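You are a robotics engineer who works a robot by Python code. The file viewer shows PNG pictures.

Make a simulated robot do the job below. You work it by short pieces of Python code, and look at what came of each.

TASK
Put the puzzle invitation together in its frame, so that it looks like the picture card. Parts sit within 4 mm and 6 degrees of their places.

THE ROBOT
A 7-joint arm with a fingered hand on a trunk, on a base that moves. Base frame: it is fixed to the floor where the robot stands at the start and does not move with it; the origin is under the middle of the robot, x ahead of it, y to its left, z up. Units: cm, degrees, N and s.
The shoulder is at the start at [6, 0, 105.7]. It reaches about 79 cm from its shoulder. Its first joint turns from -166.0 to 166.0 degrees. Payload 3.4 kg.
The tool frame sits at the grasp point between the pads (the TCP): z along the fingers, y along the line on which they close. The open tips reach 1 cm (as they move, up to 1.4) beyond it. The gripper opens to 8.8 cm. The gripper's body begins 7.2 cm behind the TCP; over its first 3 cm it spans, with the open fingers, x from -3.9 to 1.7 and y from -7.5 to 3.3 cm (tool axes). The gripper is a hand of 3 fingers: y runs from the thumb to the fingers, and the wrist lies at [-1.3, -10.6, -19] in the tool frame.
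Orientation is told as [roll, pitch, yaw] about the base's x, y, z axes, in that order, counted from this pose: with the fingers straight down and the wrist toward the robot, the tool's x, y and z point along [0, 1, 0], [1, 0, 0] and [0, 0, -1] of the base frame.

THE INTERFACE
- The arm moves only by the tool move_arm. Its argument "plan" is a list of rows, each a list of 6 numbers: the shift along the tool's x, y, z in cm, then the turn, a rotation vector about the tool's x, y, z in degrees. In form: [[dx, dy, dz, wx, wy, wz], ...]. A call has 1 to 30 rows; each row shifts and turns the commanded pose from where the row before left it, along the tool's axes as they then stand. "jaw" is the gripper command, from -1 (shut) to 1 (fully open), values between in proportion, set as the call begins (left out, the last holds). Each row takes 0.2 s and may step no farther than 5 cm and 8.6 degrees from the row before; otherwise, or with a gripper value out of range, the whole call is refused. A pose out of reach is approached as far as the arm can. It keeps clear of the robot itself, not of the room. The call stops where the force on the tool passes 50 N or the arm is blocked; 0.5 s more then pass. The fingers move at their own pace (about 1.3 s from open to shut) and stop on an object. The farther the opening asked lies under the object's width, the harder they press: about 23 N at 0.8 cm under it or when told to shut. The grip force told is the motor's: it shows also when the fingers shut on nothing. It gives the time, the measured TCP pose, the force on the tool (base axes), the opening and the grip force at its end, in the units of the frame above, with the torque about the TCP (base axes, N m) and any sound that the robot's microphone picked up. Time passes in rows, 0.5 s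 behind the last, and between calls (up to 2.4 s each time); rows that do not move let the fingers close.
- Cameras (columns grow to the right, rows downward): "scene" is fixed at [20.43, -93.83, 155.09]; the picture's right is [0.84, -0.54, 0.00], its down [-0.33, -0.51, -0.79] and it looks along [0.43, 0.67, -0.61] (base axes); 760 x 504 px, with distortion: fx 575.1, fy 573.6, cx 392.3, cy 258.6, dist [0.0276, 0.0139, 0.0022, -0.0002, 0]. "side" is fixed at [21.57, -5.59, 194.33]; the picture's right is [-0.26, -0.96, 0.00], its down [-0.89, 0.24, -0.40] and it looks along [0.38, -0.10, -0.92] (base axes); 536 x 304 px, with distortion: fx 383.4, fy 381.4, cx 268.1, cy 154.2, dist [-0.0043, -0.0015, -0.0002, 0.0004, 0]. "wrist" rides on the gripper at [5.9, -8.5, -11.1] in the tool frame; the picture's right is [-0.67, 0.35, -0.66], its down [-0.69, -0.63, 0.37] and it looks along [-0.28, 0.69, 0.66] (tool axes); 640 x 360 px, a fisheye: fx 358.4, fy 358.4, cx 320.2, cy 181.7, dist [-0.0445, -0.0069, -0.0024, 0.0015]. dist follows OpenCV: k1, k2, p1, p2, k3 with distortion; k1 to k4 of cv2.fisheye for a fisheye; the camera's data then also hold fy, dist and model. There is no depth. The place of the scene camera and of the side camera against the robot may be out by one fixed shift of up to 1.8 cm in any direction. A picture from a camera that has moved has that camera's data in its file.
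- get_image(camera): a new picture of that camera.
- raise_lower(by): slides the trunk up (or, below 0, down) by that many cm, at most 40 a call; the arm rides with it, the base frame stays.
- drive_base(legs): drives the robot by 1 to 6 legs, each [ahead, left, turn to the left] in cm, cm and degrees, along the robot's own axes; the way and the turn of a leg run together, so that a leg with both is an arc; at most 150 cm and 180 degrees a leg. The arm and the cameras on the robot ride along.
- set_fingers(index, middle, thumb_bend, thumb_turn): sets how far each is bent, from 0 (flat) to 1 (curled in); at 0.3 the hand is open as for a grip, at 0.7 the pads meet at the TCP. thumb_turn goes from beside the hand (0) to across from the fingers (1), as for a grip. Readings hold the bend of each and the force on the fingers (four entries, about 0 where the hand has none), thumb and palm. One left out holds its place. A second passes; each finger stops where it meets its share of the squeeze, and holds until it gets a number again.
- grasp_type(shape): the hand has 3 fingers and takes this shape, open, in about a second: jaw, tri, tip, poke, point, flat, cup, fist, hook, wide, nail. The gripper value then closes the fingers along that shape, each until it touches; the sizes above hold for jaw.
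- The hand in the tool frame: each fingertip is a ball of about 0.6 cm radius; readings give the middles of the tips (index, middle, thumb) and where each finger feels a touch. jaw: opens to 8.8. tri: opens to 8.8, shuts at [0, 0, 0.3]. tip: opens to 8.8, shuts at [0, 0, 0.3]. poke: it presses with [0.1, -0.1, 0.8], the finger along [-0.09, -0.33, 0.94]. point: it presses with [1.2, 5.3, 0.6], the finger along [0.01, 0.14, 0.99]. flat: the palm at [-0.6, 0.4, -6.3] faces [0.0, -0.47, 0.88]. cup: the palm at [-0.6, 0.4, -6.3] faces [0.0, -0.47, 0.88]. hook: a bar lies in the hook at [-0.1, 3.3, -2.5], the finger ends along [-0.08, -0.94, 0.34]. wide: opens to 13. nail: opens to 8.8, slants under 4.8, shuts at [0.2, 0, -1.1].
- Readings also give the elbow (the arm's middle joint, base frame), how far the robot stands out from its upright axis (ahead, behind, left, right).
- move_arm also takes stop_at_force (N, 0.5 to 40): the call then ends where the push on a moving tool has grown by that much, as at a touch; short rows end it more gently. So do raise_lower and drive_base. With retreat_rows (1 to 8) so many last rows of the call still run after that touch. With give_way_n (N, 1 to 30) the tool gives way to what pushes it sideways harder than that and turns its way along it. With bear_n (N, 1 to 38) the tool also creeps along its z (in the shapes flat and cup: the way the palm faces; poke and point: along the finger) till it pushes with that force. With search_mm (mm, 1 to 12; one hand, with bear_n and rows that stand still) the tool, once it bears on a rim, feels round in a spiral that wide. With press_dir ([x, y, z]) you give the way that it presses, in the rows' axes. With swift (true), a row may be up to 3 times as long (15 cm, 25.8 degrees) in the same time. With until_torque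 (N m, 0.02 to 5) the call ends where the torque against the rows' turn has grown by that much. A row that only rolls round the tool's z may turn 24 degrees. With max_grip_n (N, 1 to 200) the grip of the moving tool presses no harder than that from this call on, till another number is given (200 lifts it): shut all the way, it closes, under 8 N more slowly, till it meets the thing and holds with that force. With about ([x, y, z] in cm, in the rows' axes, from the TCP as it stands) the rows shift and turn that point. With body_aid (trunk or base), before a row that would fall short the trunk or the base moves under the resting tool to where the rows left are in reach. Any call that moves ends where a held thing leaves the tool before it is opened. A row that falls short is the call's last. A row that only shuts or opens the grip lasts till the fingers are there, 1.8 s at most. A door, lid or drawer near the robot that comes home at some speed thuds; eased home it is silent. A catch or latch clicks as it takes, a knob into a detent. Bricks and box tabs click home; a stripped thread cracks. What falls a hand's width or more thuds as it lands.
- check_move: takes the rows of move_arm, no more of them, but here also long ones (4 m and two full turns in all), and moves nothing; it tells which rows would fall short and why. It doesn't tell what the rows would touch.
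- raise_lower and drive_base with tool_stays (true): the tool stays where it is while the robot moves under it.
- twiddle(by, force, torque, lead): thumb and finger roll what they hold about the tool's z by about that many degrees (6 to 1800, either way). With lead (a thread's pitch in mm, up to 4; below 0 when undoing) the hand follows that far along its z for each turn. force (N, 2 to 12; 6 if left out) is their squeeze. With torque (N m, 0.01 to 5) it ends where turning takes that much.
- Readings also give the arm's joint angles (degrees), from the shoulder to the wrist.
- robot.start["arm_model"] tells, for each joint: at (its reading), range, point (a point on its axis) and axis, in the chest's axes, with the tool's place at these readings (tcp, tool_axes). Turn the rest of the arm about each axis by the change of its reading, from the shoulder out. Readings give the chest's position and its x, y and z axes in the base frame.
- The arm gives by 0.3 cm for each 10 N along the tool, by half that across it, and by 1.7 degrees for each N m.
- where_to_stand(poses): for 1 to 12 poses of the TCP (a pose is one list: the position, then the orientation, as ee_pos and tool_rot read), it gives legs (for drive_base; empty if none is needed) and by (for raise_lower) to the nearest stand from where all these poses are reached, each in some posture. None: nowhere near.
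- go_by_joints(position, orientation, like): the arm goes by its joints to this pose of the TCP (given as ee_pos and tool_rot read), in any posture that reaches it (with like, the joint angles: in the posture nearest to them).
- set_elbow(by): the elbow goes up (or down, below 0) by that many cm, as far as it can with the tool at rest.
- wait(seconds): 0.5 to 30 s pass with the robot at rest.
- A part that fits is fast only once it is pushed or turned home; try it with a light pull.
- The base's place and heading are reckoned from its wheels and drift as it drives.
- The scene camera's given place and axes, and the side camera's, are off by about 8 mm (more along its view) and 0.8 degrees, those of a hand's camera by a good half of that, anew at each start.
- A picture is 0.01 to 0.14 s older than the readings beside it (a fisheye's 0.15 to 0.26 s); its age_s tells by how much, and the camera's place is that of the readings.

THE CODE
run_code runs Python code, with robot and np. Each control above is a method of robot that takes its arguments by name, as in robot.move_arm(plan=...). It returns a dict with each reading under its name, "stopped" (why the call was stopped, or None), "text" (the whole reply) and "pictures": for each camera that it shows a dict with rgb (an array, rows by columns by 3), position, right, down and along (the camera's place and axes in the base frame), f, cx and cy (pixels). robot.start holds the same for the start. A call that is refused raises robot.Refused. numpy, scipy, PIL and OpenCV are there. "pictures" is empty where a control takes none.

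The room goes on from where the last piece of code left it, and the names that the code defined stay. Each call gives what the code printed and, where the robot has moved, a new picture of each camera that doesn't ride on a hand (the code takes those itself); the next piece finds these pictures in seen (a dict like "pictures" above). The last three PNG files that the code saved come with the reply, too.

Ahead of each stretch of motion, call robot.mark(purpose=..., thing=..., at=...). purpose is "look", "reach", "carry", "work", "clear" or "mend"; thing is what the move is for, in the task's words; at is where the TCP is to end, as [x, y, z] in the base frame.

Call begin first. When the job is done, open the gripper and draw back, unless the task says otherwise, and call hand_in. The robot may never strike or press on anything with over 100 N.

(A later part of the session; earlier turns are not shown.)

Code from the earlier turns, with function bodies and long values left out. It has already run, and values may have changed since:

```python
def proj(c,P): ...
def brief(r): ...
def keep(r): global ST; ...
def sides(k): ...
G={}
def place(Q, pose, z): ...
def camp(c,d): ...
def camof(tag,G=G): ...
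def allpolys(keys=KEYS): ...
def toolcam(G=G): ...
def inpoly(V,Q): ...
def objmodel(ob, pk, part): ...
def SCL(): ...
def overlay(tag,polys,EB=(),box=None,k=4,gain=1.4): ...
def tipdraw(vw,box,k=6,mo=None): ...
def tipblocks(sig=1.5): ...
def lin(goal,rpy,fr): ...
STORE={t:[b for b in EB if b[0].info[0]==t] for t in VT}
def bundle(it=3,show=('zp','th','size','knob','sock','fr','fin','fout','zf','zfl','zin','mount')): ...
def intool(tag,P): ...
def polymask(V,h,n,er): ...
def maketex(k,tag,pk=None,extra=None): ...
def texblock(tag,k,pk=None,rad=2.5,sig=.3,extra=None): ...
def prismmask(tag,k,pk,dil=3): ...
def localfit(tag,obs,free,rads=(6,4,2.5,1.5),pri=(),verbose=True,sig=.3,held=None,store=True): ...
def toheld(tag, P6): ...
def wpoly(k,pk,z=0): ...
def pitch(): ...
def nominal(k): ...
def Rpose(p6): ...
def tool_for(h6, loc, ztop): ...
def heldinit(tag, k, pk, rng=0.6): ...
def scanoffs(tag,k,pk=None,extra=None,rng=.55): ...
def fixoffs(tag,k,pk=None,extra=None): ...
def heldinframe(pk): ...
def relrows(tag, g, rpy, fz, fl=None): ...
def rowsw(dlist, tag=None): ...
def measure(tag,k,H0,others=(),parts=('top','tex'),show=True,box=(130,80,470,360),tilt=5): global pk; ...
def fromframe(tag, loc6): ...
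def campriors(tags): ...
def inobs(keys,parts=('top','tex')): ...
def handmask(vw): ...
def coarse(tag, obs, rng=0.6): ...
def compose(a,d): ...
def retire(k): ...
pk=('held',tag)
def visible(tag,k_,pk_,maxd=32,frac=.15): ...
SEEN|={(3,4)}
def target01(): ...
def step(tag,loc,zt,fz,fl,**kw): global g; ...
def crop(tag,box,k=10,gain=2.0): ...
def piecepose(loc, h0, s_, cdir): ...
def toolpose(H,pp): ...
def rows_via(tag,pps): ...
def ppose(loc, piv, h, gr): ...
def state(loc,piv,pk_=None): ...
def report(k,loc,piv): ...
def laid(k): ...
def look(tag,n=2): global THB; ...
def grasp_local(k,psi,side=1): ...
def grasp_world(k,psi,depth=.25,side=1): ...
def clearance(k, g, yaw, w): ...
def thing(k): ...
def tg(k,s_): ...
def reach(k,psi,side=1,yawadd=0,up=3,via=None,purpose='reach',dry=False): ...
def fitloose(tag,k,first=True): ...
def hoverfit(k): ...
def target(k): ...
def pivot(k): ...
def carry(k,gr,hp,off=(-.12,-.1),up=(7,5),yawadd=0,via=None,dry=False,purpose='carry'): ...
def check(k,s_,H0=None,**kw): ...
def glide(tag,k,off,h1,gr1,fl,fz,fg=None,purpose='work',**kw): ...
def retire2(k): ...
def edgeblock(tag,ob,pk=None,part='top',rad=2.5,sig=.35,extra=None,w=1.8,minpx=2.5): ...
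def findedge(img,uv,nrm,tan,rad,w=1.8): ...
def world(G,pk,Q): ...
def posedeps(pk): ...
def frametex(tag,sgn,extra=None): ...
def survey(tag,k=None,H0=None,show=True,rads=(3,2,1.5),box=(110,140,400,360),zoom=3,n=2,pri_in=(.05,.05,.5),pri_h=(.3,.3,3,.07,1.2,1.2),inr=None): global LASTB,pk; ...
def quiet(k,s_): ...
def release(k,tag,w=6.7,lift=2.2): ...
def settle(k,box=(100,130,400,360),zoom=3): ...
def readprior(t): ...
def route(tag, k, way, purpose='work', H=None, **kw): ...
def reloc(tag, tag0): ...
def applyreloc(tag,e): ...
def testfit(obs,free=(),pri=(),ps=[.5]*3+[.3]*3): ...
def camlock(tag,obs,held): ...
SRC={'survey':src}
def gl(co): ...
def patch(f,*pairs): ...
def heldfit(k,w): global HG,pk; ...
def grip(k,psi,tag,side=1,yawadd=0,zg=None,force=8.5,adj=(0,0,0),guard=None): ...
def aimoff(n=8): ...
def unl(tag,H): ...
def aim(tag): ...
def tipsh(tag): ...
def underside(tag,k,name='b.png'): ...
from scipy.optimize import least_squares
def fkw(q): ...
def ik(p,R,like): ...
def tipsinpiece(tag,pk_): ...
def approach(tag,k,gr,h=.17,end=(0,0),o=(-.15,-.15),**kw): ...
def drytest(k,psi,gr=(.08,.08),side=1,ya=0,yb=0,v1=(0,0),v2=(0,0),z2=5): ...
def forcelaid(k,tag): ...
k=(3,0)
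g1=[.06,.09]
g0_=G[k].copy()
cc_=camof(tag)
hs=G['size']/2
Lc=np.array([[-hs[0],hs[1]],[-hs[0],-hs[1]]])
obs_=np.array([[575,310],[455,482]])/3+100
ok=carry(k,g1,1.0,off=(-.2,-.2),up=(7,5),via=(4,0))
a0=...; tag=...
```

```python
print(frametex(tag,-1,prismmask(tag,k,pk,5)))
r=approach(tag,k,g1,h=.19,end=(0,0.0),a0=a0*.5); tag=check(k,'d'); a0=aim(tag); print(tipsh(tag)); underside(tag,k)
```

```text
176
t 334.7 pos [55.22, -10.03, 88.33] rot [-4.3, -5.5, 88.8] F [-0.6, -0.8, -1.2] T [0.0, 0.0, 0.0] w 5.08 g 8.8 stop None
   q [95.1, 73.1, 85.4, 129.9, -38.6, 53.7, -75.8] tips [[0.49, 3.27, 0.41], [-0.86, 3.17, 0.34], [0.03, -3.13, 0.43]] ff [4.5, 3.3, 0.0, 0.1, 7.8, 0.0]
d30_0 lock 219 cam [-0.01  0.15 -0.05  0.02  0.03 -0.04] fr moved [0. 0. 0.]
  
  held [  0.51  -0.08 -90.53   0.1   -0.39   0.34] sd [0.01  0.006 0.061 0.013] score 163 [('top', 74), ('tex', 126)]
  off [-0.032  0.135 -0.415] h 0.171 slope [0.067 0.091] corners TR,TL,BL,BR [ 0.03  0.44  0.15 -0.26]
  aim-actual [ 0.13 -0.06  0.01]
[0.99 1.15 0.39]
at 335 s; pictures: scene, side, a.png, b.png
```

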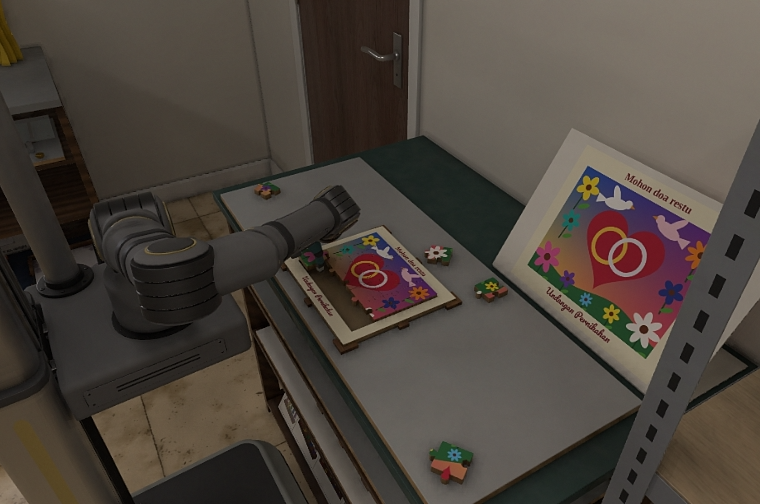

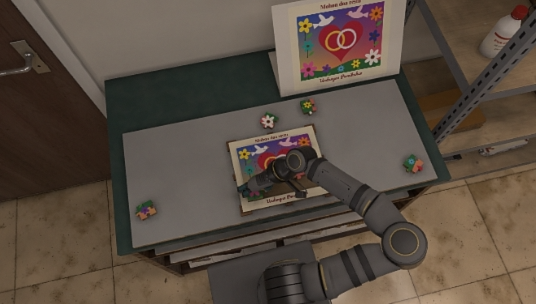

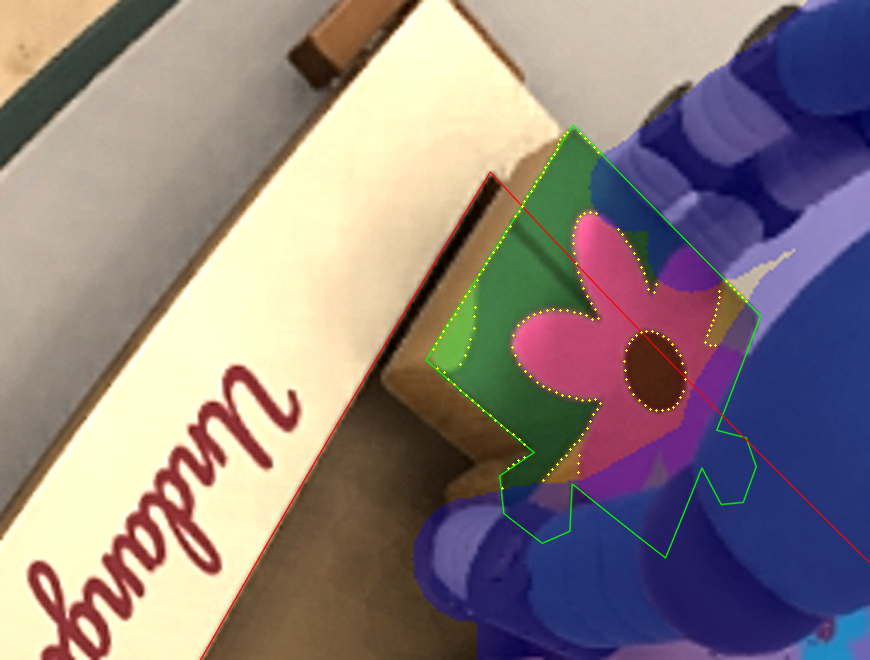

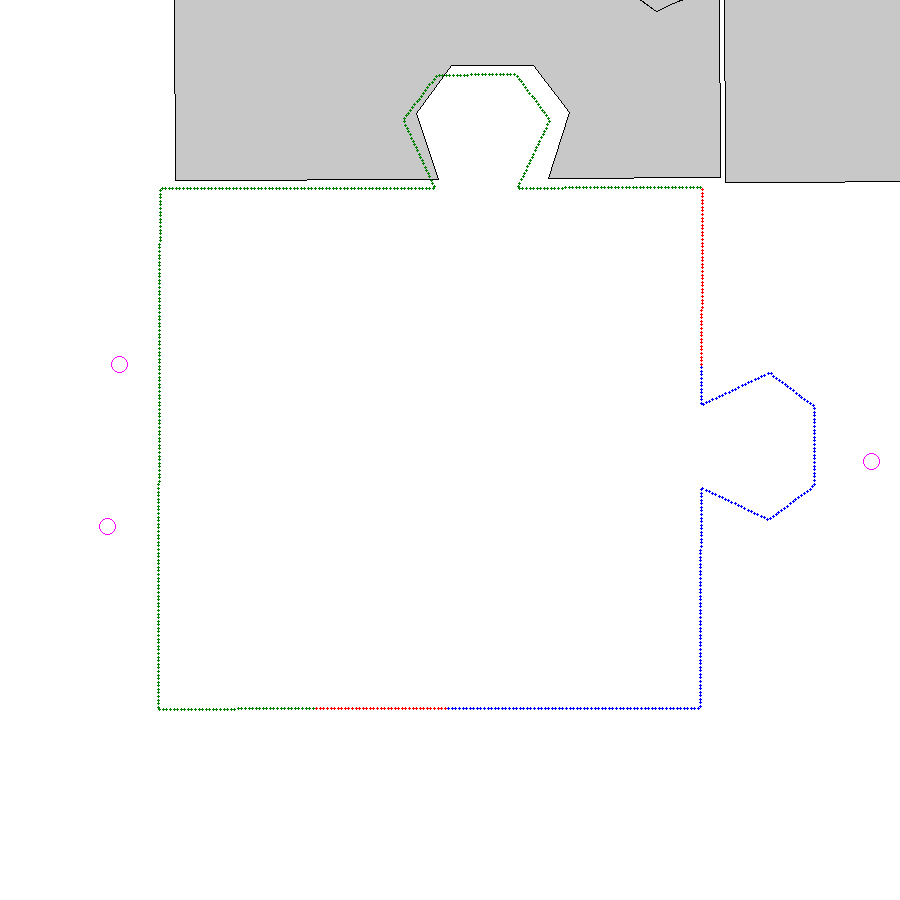

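```python
r=route(tag,k,[(-.01,.05,.14,g1),(0,0,.1,g1)],a0=a0*.3); tag=check(k,'e'); a0=aim(tag)
```

```text
t 335.9 pos [55.07, -10.08, 88.27] rot [-3.8, -5.9, 89.3] F [-1.1, 0.0, -0.5] T [-0.01, 0.01, 0.05] w 5.06 g 8.7 stop None
   q [94.7, 73.5, 85.0, 129.2, -38.4, 54.4, -76.4] tips [[0.49, 3.27, 0.41], [-0.86, 3.17, 0.34], [0.03, -3.13, 0.43]] ff [4.9, 3.1, 0.0, 0.1, 8.0, 0.0]
e30_0 lock 232 cam [ 0.07  0.06 -0.06 -0.03  0.02 -0.05] fr moved [0. 0. 0.]
  
  held [  0.51  -0.08 -90.52   0.09  -0.37   0.34] sd [0.01  0.006 0.061 0.013] score 164 [('top', 74), ('tex', 126)]
  off [0.016 0.052 0.102] h 0.06 slope [0.059 0.096] corners TR,TL,BL,BR [-0.09  0.35  0.09 -0.34]
  aim-actual [ 0.09 -0.08  0.02]
at 336 s; pictures: scene, side, a.png
```

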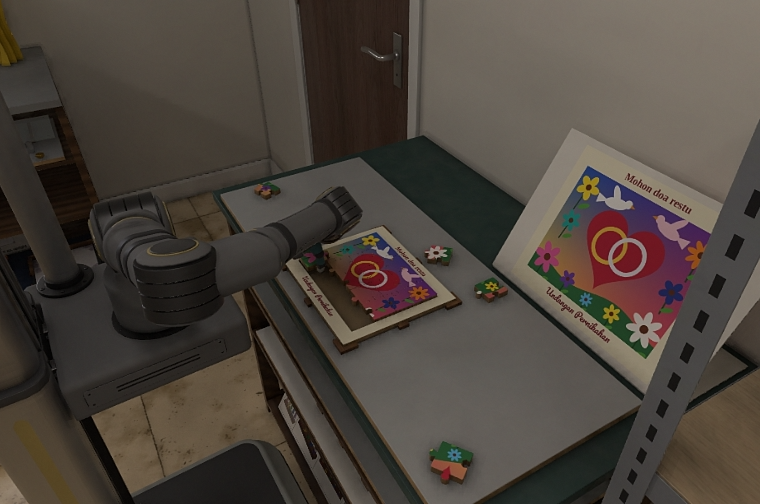

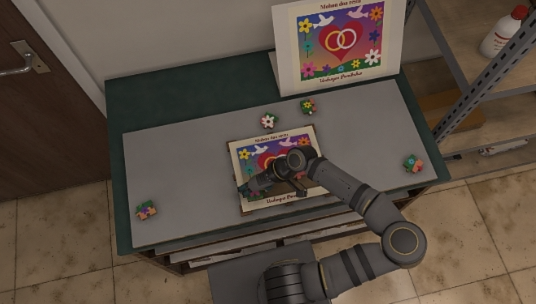

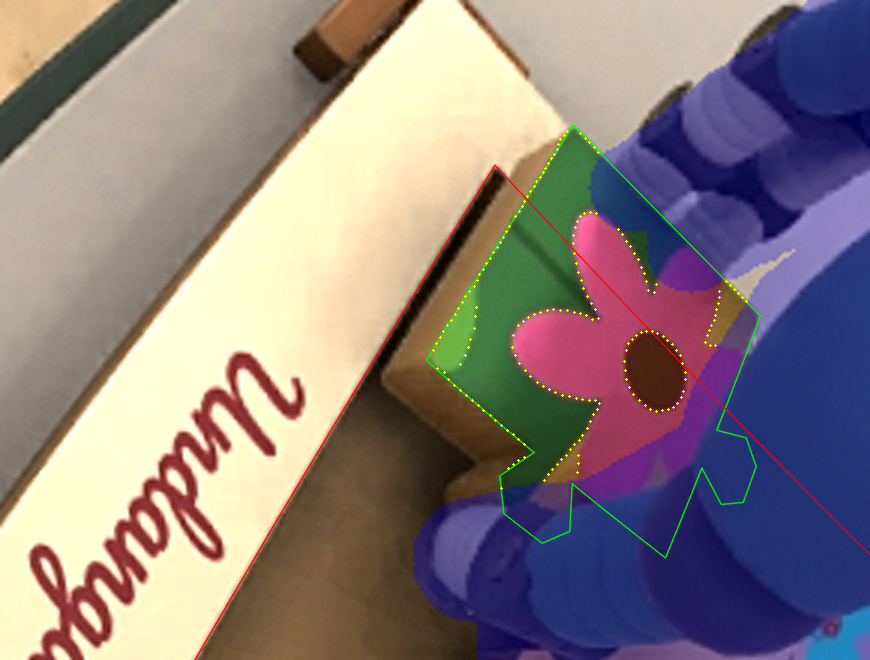

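```python
r=route(tag,k,[(.01,.0,.02,g1),(.0,-.02,-.1,(.06,.08)),(.0,-.02,-.24,(.05,.065)),(.01,-.02,-.38,(.045,.05))],stop_at_force=3); tag=check(k,'f'); a0=aim(tag); print(tipsh(tag))
```

```text
t 337.5 pos [55.23, -10.02, 87.72] rot [-2.8, -3.0, 88.6] F [0.1, -0.1, -0.4] T [-0.04, -0.02, -0.01] w 5.0 g 8.7 stop None
   q [92.8, 71.1, 84.5, 129.2, -39.5, 53.5, -74.0] tips [[0.45, 3.22, 0.27], [-0.86, 3.17, 0.34], [0.03, -3.13, 0.43]] ff [4.9, 3.3, 0.0, 0.1, 8.1, 0.0]
f30_0 lock 203 cam [-0.01  0.01 -0.04  0.01  0.05  0.12] fr moved [0. 0. 0.]
  
  held [  0.5   -0.08 -90.72   0.16   0.58  -1.96] sd [0.01  0.006 0.063 0.012] score 162 [('top', 71), ('tex', 124)]
  off [ 0.119 -0.029 -0.476] h -0.27 slope [0.082 0.063] corners TR,TL,BL,BR [-0.38 -0.09 -0.45 -0.74]
  aim-actual [-0.01 -0.06  0.06]
[ 0.46  0.45 -0.02]
at 338 s; pictures: scene, side, a.png
```

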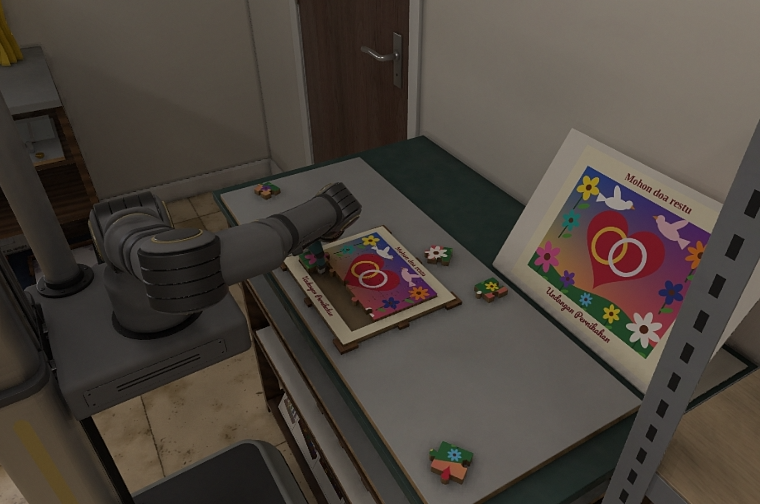

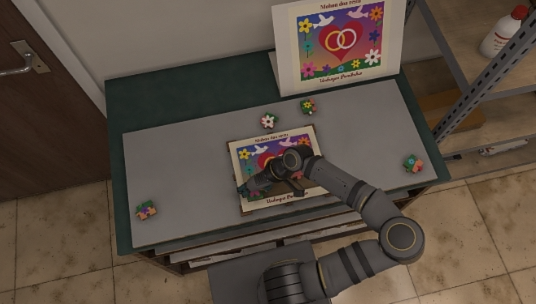

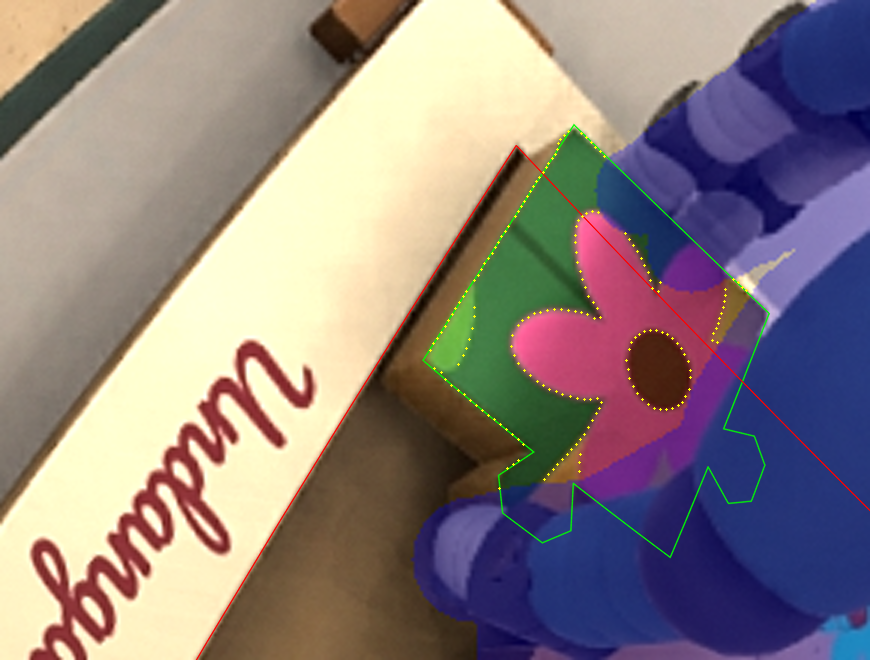

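```python
tag=release(k,tag,w=6.5)
print(sides((3,1)))
for v1,v2 in[((6,0),(6,0)),((10,0),(10,0)),((13,0),(13,0))]: drytest((3,1),90,v1=v1,v2=v2)
print(G[3,1],grasp_world((3,1),90),grasp_world((3,1),0))
```

```text
t 340.3 pos [55.08, -10.13, 90.01] rot [0.0, -0.1, 88.6] F [0.1, 0.0, 0.1] T [-0.02, -0.02, 0.01] w 6.5 g 0.2 stop None
   q [91.7, 67.2, 88.6, 127.9, -36.5, 57.4, -70.3] tips [[0.45, 3.79, 0.3], [-0.82, 3.86, 0.37], [0.04, -3.83, 0.28]] ff [0.0, 0.0, 0.0, 0.0, 0.0, 0.0]
r30_0 lock 227 cam [ 0.02  0.02  0.01 -0.1  -0.08 -0.02] fr moved [0. 0. 0.]
  
  held [  0.67  -0.2  -90.58  -2.88  -0.27   0.08] sd [0.009 0.006 0.056 0.015] score 219 [('top', 116), ('tex', 146)]
  top corners over laid level [-0.   -0.02 -0.03 -0.01] off nominal [ 0.08  0.01 -0.05]
  LAID
r30_0 lock 478 cam [ 0.02  0.01  0.02 -0.06 -0.09 -0.05] fr moved [0. 0. 0.]
  (3, 0) [ 0.07  0.   -0.02]
[('T', (1, 0), (0, 1), -1, ('h', 2, 1)), ('L', (0, 1), (-1, 0), -1, ('v', 3, 0)), ('B', (-1, 0), (0, -1), 0, ('h', 3, 1)), ('R', (0, -1), (1, 0), 1, ('v', 3, 1))]
(3, 1) 90 (6, 0) (6, 0) yaws 89 -75 88 room [22.34 21.93 30.05] every row is in reach
(3, 1) 90 (10, 0) (10, 0) yaws 89 -75 88 room [22.34 21.93 30.05] every row is in reach
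(3, 1) 90 (13, 0) (13, 0) yaws 89 -75 88 room [22.34 21.93 30.05] every row is in reach
[  58.69525603   21.99763271 -165.53042666] (array([58.81897607, 22.31356743, 86.62210106]), np.float64(-75.42925568439749), np.float64(5.487631115513343)) (array([58.53927574, 21.80165819, 86.62210106]), np.float64(-165.5304266585231), np.float64(4.3462687043805825))
at 340 s; pictures: scene, side, a.png
```

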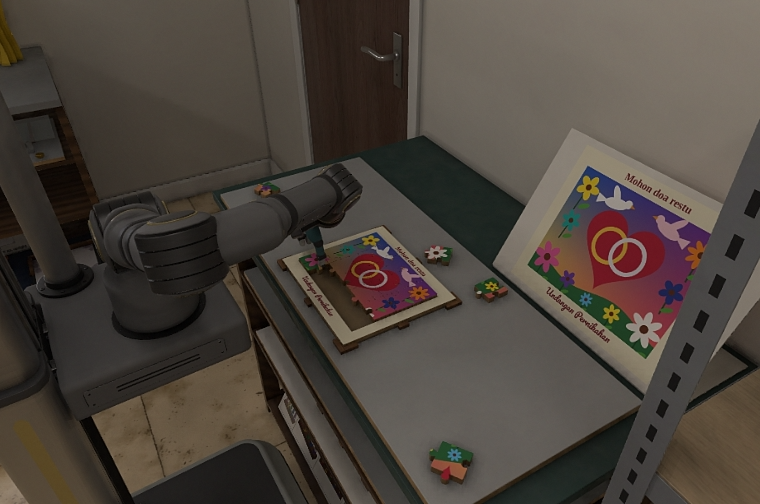

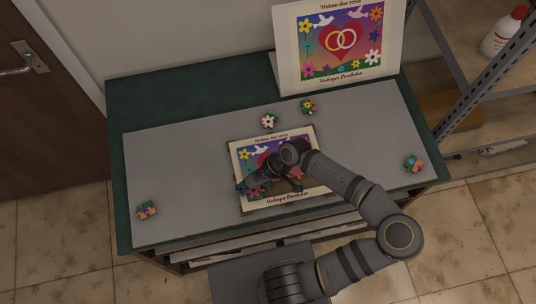

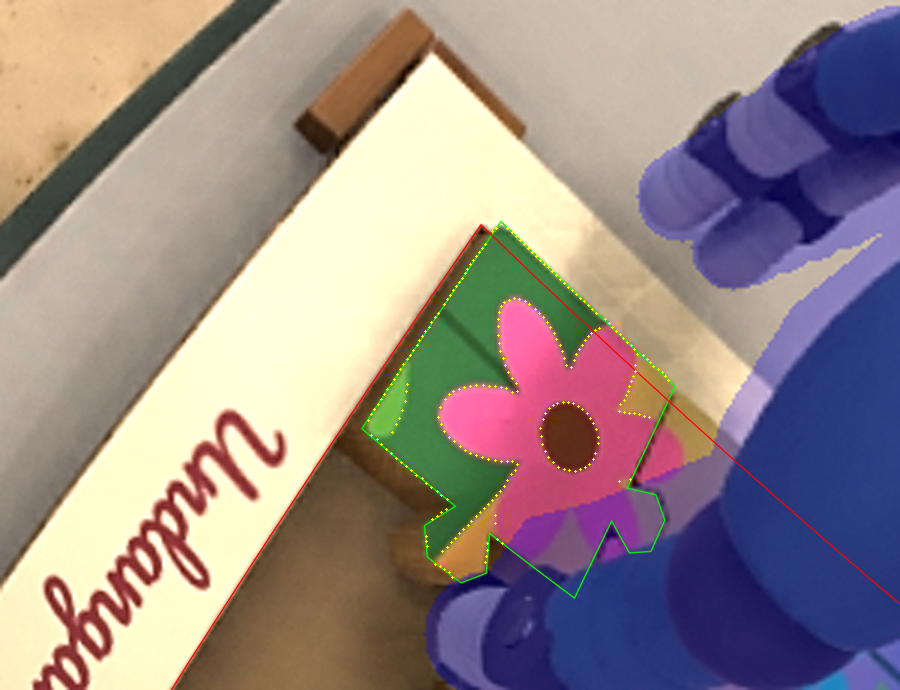

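```python
k=(3,1)
ok=reach(k,90,up=3,via=(9,0)); print(ST['elbow'])
if ok: tag=hoverfit(k)
```

```text
to [58.82 22.31 89.22] -75.4 rows 25 room [22.34 21.93 30.05]
t 346.3 pos [59.02, 22.52, 89.19] rot [0.2, -0.2, -75.0] F [0.9, -0.2, 0.2] T [-0.02, -0.01, -0.02] w 6.86 g 0.0 stop None
   q [-48.7, 52.1, 13.1, 66.3, -35.9, 91.6, 142.7] tips [[0.48, 4.04, 0.33], [-0.93, 3.94, 0.29], [0.0, -4.11, 0.28]] ff [0.0, 0.1, 0.0, 0.1, 0.0, 0.0]
[40.74, 6.72, 119.43]
coarse [ 4.57 -0.15  0.1 ]
offsets {('h', 2, 1): (-0.07, -0.05, 3.01), ('v', 3, 0): (0.01, -0.01, 3.28)}
rms 0.5035909809824051 n 412 it 1
cam [-0.07  0.02 -0.13 -0.16  0.03  0.03] piece [  58.7    22.01 -165.63] with [(3, 1)]
tex 126
at 346 s; pictures: scene, side, a.png
```

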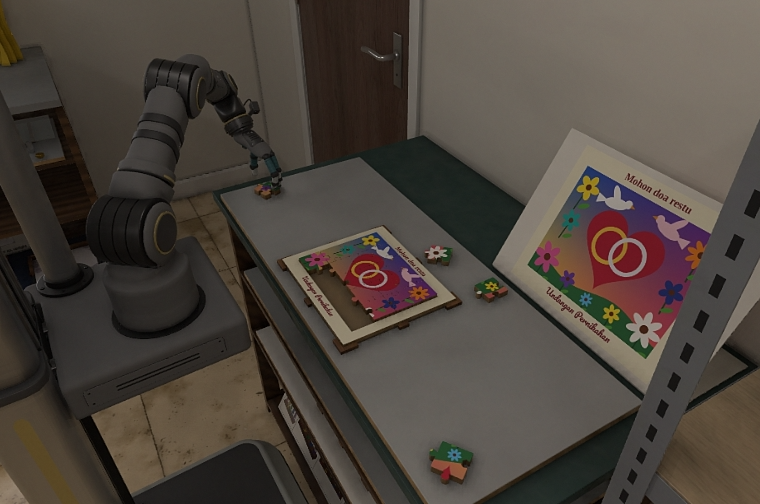

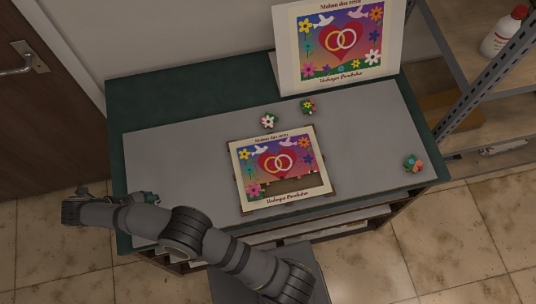

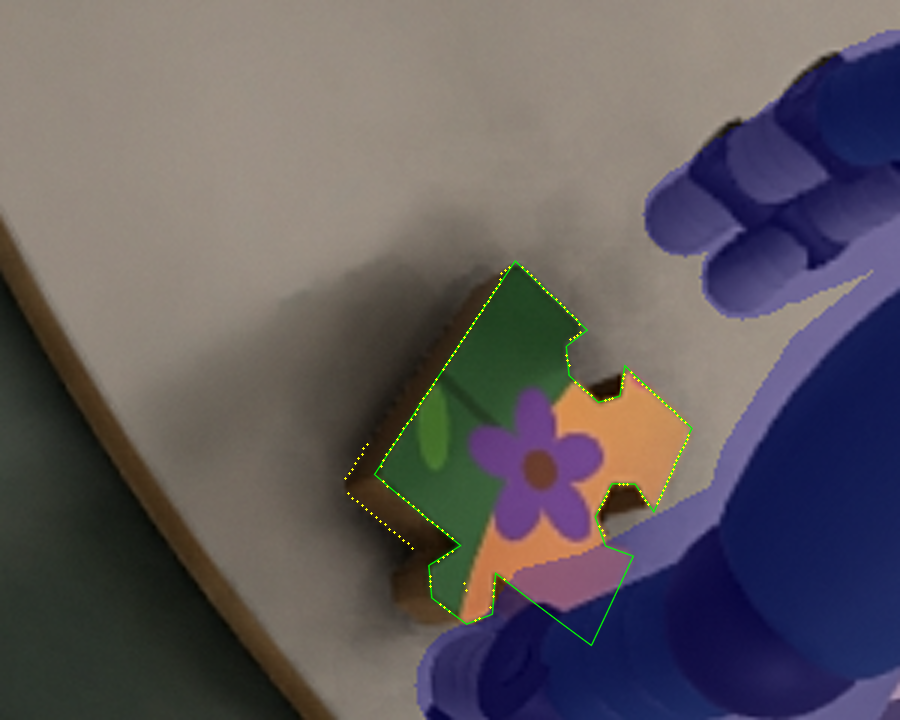

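```python
ok=grip(k,90,tag,zg=86.64); print(ok,tipsinpiece(pk[1],pk))
g1=[.04,.06]
if ok and HG[3]>-.07: 
    ok=carry(k,g1,.95,off=(-.15,-.25),up=(7,5),via=(9,0))
    if ok: tag=check(k,'c',H0=HG,box=(0,0,640,360),zoom=2); HU=G[pk].copy(); a0=aim(tag); print(target(k)-nominal(k),tipsh(tag))
```

```text
t 347.7 pos [58.74, 22.22, 86.72] rot [0.1, 0.4, -75.9] F [-0.5, 0.3, 0.4] T [0.02, -0.02, 0.02] w 6.86 g 0.0 stop None
   q [-48.7, 53.8, 12.7, 68.0, -35.3, 88.4, 144.9] tips [[0.48, 4.04, 0.33], [-0.93, 3.94, 0.29], [0.0, -4.11, 0.28]] ff [0.0, 0.1, 0.1, 0.0, 0.0, 0.0]
to go [ 0.12  -0.065  0.08 ]
t 349.4 pos [58.75, 22.34, 86.6] rot [0.1, 0.4, -75.9] F [-0.6, 0.3, 0.1] T [0.01, -0.03, 0.03] w 5.0 g 9.0 stop None
   q [-48.7, 54.0, 12.7, 67.7, -35.4, 88.4, 144.8] tips [[0.5, 2.83, 0.36], [-0.9, 3.0, 0.36], [-0.03, -3.43, 0.27]] ff [5.6, 2.5, 0.0, 0.0, 8.1, 0.0]
held [  0.31  -0.13 -89.92  -0.01   0.02  -0.06] depth [0.35 0.35 0.26] score 204
True [[-0.63  2.52 -0.35]
 [ 0.77  2.69 -0.35]
 [-0.11 -3.74 -0.26]]
to [ 54.83 -14.6   89.12] [-2.2 -3.4 88.2] rows 26 8.1
t 355.6 pos [54.92, -14.68, 89.39] rot [-2.2, -3.3, 88.0] F [-0.7, -0.7, -0.4] T [0.0, 0.02, 0.0] w 5.0 g 8.3 stop None
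   q [98.1, 62.8, 83.1, 125.2, -27.2, 57.6, -87.3] tips [[0.5, 2.83, 0.36], [-0.86, 3.0, 0.3], [-0.03, -3.43, 0.27]] ff [5.5, 2.0, 0.1, 0.0, 7.8, 0.0]
c31_0 lock 372 cam [ 0.01 -0.07 -0.03  0.06  0.22  0.09] fr moved [0. 0. 0.]
  (2, 0) [0.04 0.03 0.35]  (2, 1) [0.03 0.03 0.31]  (3, 0) [ 0.08 -0.03 -0.14]
  held [  0.21  -0.1  -88.72  -0.    -0.14   0.78] sd [0.008 0.005 0.061 0.011] score 203 [('top', 85), ('tex', 121), ('bot', 57)]
  off [-0.22  -0.406  1.208] h 1.102 slope [0.023 0.055] corners TR,TL,BL,BR [0.91 1.16 1.06 0.81]
  aim-actual [ 0.21  0.08 -0.04]
[ 0.04881334 -0.00150816  0.04442559] [1.95 2.07 1.69]
at 356 s; pictures: scene, side, a.png
```

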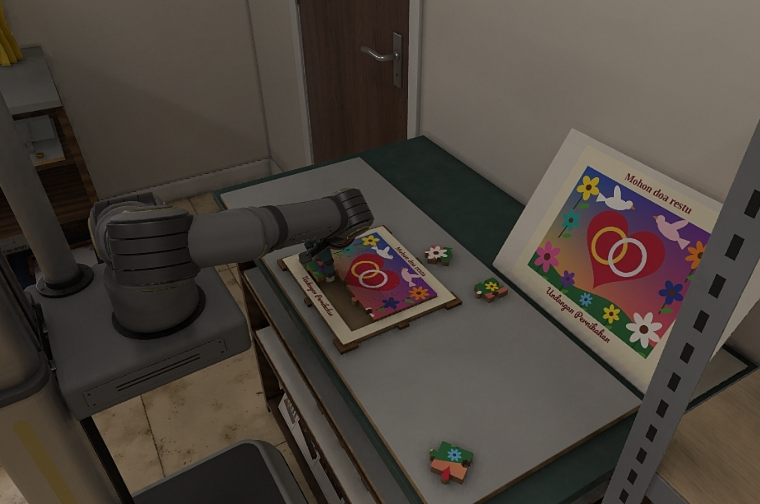

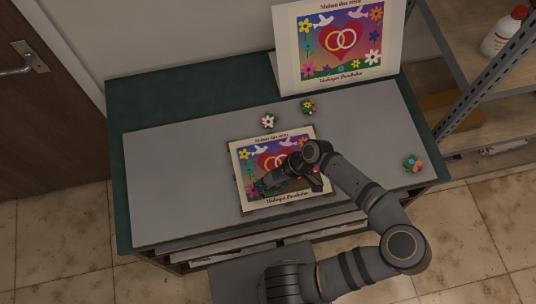

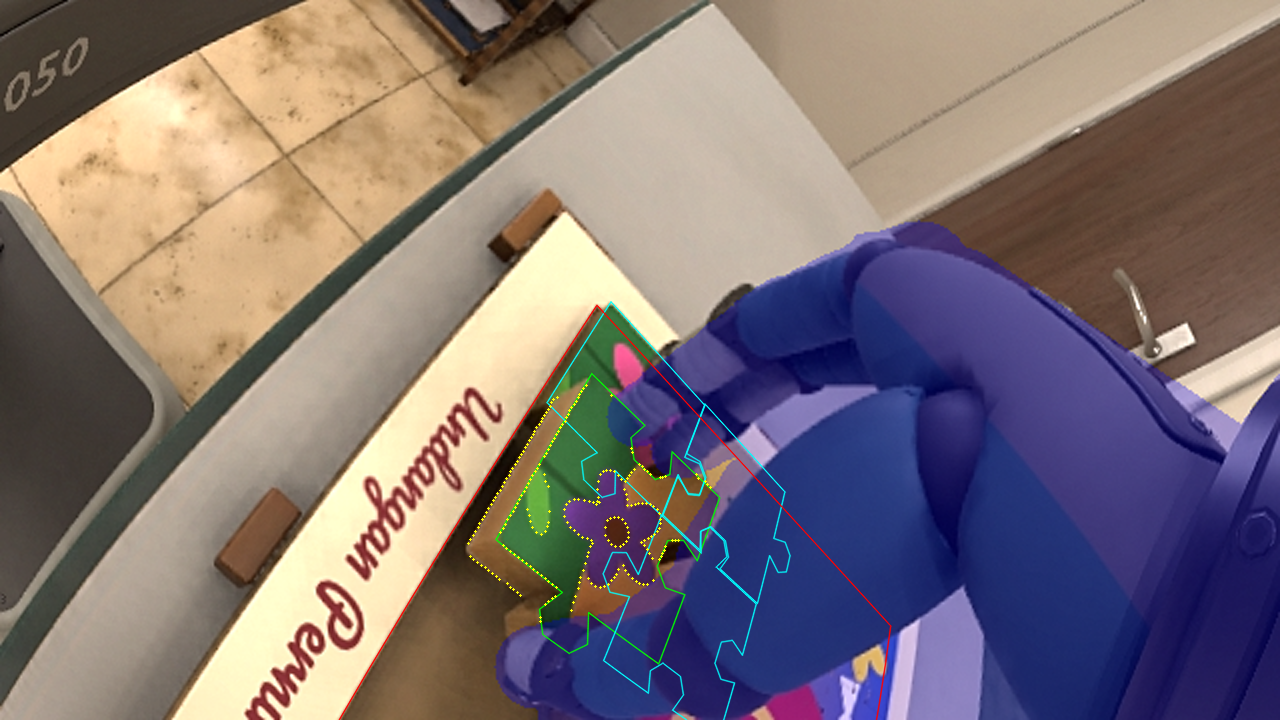

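```python
g1=[.05,.055]
r=approach(tag,k,g1,h=.25,end=(0.01,0.0),a0=a0*.5); tag=check(k,'d'); a0=aim(tag); print(tipsh(tag)); underside(tag,k)
```

```text
t 357.0 pos [55.04, -14.31, 88.4] rot [-3.8, -3.6, 87.3] F [0.1, 0.6, 0.2] T [0.01, -0.01, 0.01] w 4.91 g 8.8 stop None
   q [98.1, 63.5, 81.8, 126.5, -28.3, 54.3, -87.6] tips [[0.5, 2.83, 0.36], [-0.85, 2.99, 0.28], [0.03, -3.41, 0.21]] ff [5.8, 2.0, 0.0, 0.1, 7.8, 0.1]
d31_0 lock 403 cam [ 0.07  0.09 -0.06  0.04  0.25  0.01] fr moved [0. 0. 0.]
  (2, 1) [0.03 0.03 0.31]  (3, 0) [ 0.09 -0.03 -0.22]
  held [  0.26  -0.1  -90.26  -0.04   0.03   0.72] sd [0.01  0.007 0.063 0.013] score 170 [('top', 90), ('tex', 123)]
  off [ 0.148  0.092 -1.265] h 0.144 slope [0.048 0.064] corners TR,TL,BL,BR [-0.04  0.25  0.04 -0.25]
  aim-actual [0.06 0.   0.08]
[0.99 1.16 0.78]
at 357 s; pictures: scene, side, a.png, b.png
```

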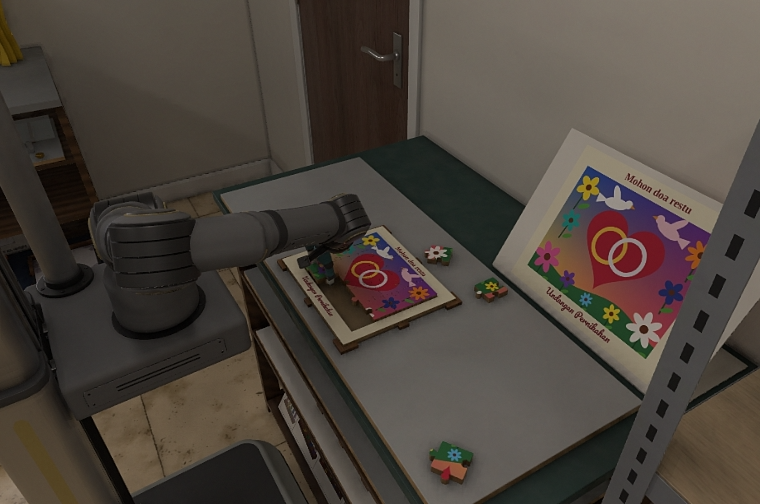

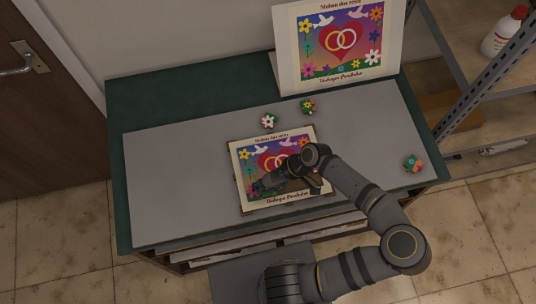

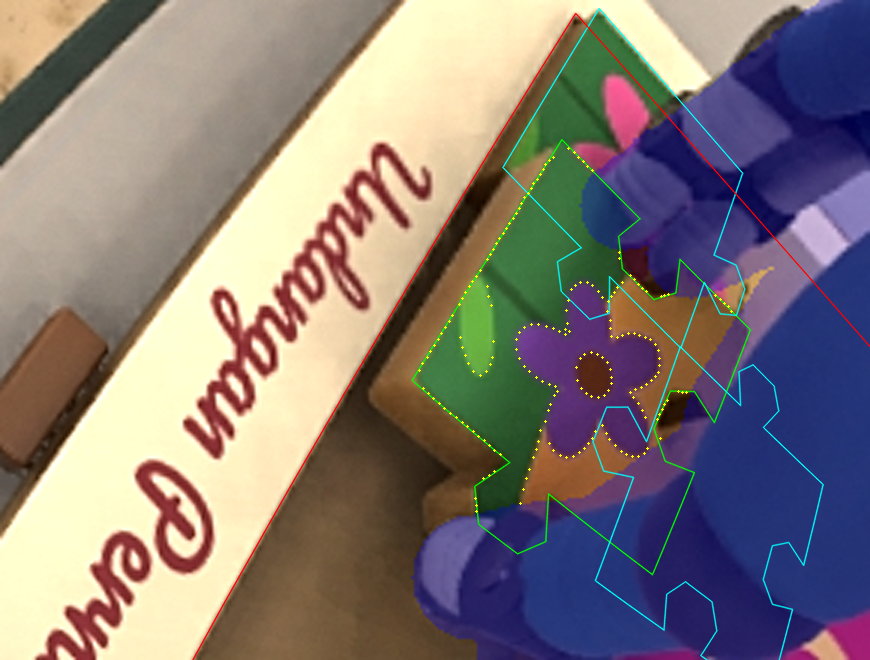

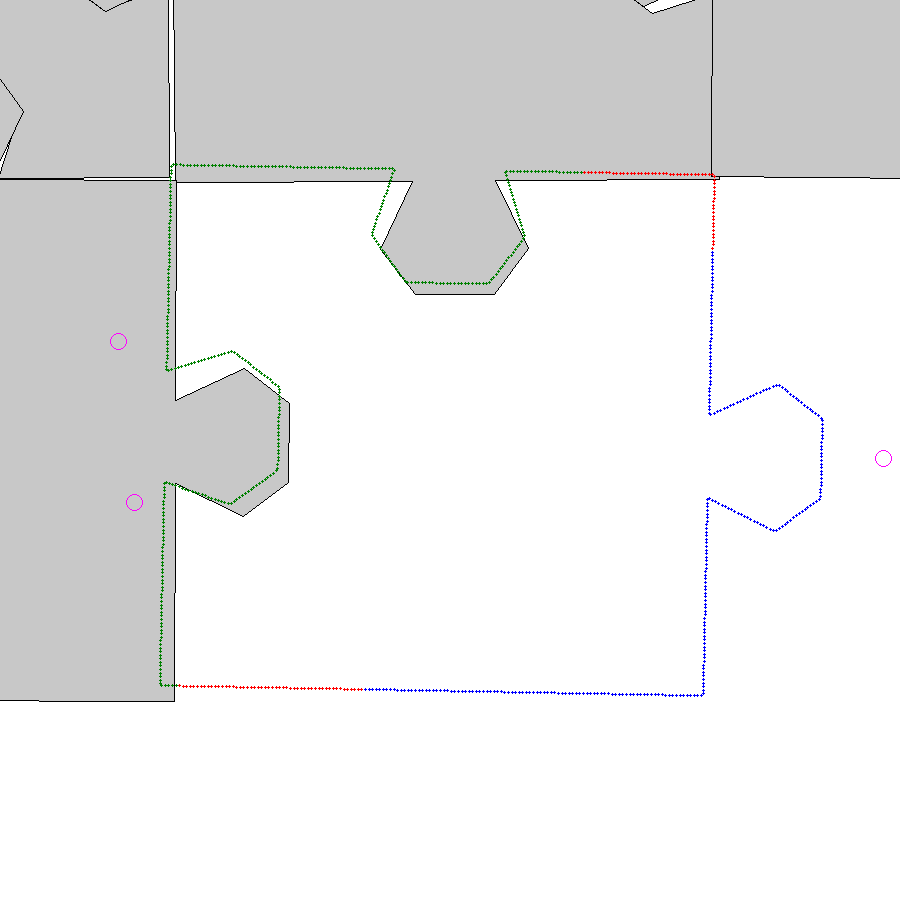

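```python
r=route(tag,k,[(.08,.04,.19,g1),(.02,-.01,.17,g1)],ya=-.4,a0=a0*.3); tag=check(k,'e'); a0=aim(tag); underside(tag,k)
```

```text
t 358.1 pos [55.06, -14.45, 88.47] rot [-4.1, -2.9, 87.8] F [0.5, 0.6, -0.7] T [0.01, 0.01, 0.01] w 4.91 g 8.6 stop None
   q [98.2, 63.1, 82.1, 126.6, -28.6, 54.5, -87.8] tips [[0.5, 2.83, 0.36], [-0.85, 2.99, 0.28], [0.03, -3.41, 0.21]] ff [5.8, 1.9, 0.1, 0.1, 7.8, 0.0]
e31_0 lock 403 cam [ 0.03  0.08 -0.05  0.08  0.27  0.  ] fr moved [0. 0. 0.]
  (2, 1) [0.03 0.03 0.31]  (3, 0) [ 0.08 -0.04 -0.23]
  held [  0.26  -0.1  -90.4   -0.05  -0.     0.69] sd [0.01  0.007 0.063 0.013] score 170 [('top', 93), ('tex', 123)]
  off [ 0.065 -0.055 -0.827] h 0.188 slope [0.053 0.052] corners TR,TL,BL,BR [ 0.06  0.3   0.06 -0.17]
  aim-actual [0.02 0.04 0.04]
at 358 s; pictures: scene, side, a.png, b.png
```

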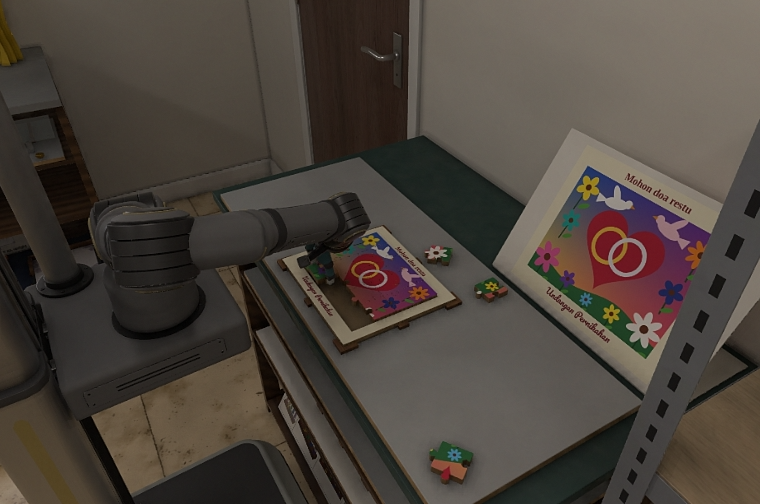

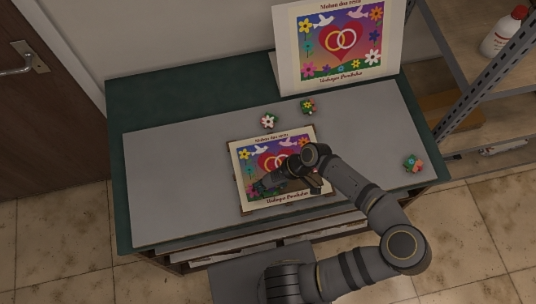

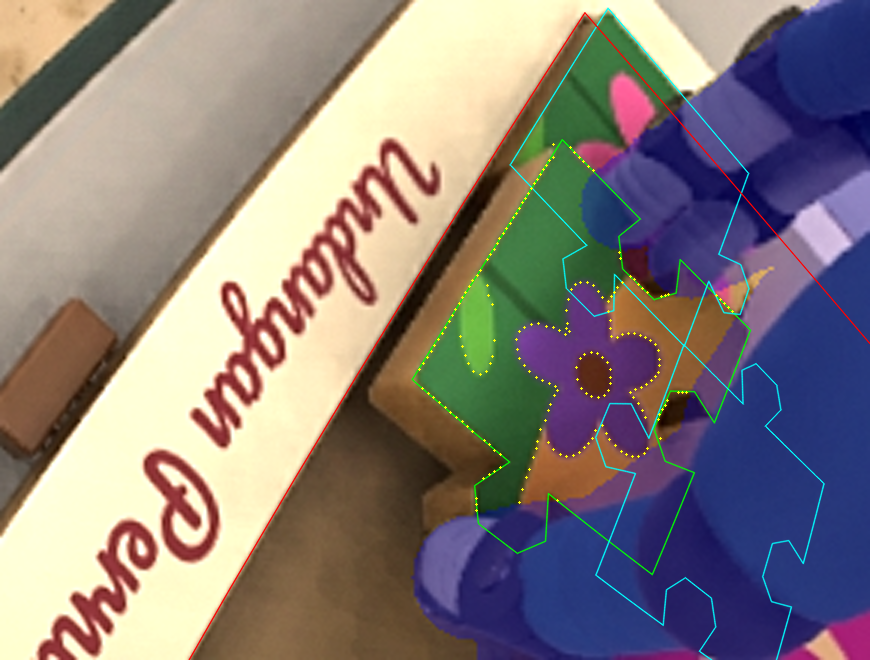

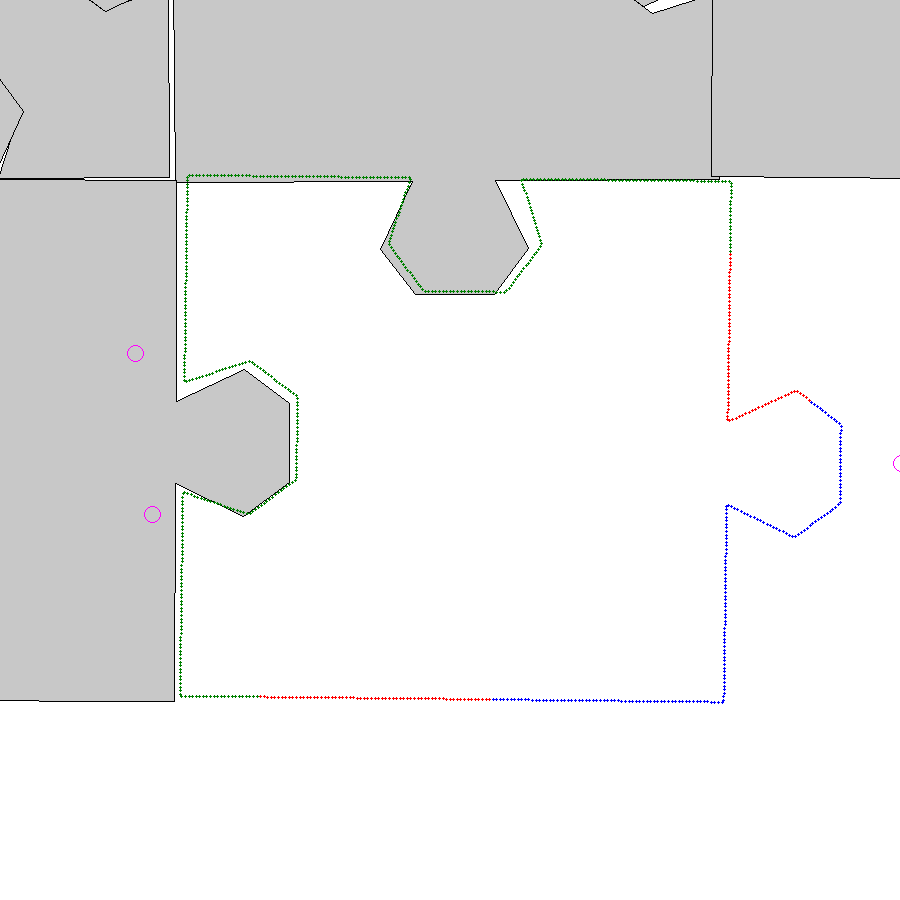

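```python
r=route(tag,k,[(.03,-.02,.16,g1),(.02,-.01,.08,(.045,.06)),(.02,-.01,-.03,(.035,.068)),(.02,-.01,-.15,(.025,.075))],ya=-.15,a0=a0*.3,stop_at_force=3); tag=check(k,'f'); a0=aim(tag); print(tipsh(tag)); underside(tag,k)
```

```text
t 359.7 pos [55.01, -14.39, 88.19] rot [-2.4, -4.0, 88.7] F [-0.5, 0.0, 0.7] T [-0.01, 0.01, 0.0] w 5.0 g 8.8 stop None
   q [96.2, 64.2, 80.7, 124.6, -28.1, 56.5, -88.3] tips [[0.5, 2.83, 0.36], [-1.01, 2.9, 0.34], [-0.01, -3.45, 0.31]] ff [5.0, 2.6, 0.0, 0.0, 7.8, 0.0]
f31_0 lock 399 cam [ 0.05  0.   -0.03  0.07  0.26  0.04] fr moved [0. 0. 0.]
  (2, 1) [0.03 0.03 0.31]  (3, 0) [ 0.09 -0.03  0.16]
  held [  0.22  -0.15 -90.17  -0.03   0.58  -1.85] sd [0.01  0.007 0.066 0.014] score 165 [('top', 88), ('tex', 120)]
  off [ 0.147 -0.014  0.054] h -0.021 slope [0.069 0.08 ] corners TR,TL,BL,BR [-0.24  0.12 -0.18 -0.54]
  aim-actual [-0.03 -0.   -0.01]
[0.8  0.88 0.43]
at 360 s; pictures: scene, side, a.png, b.png
```

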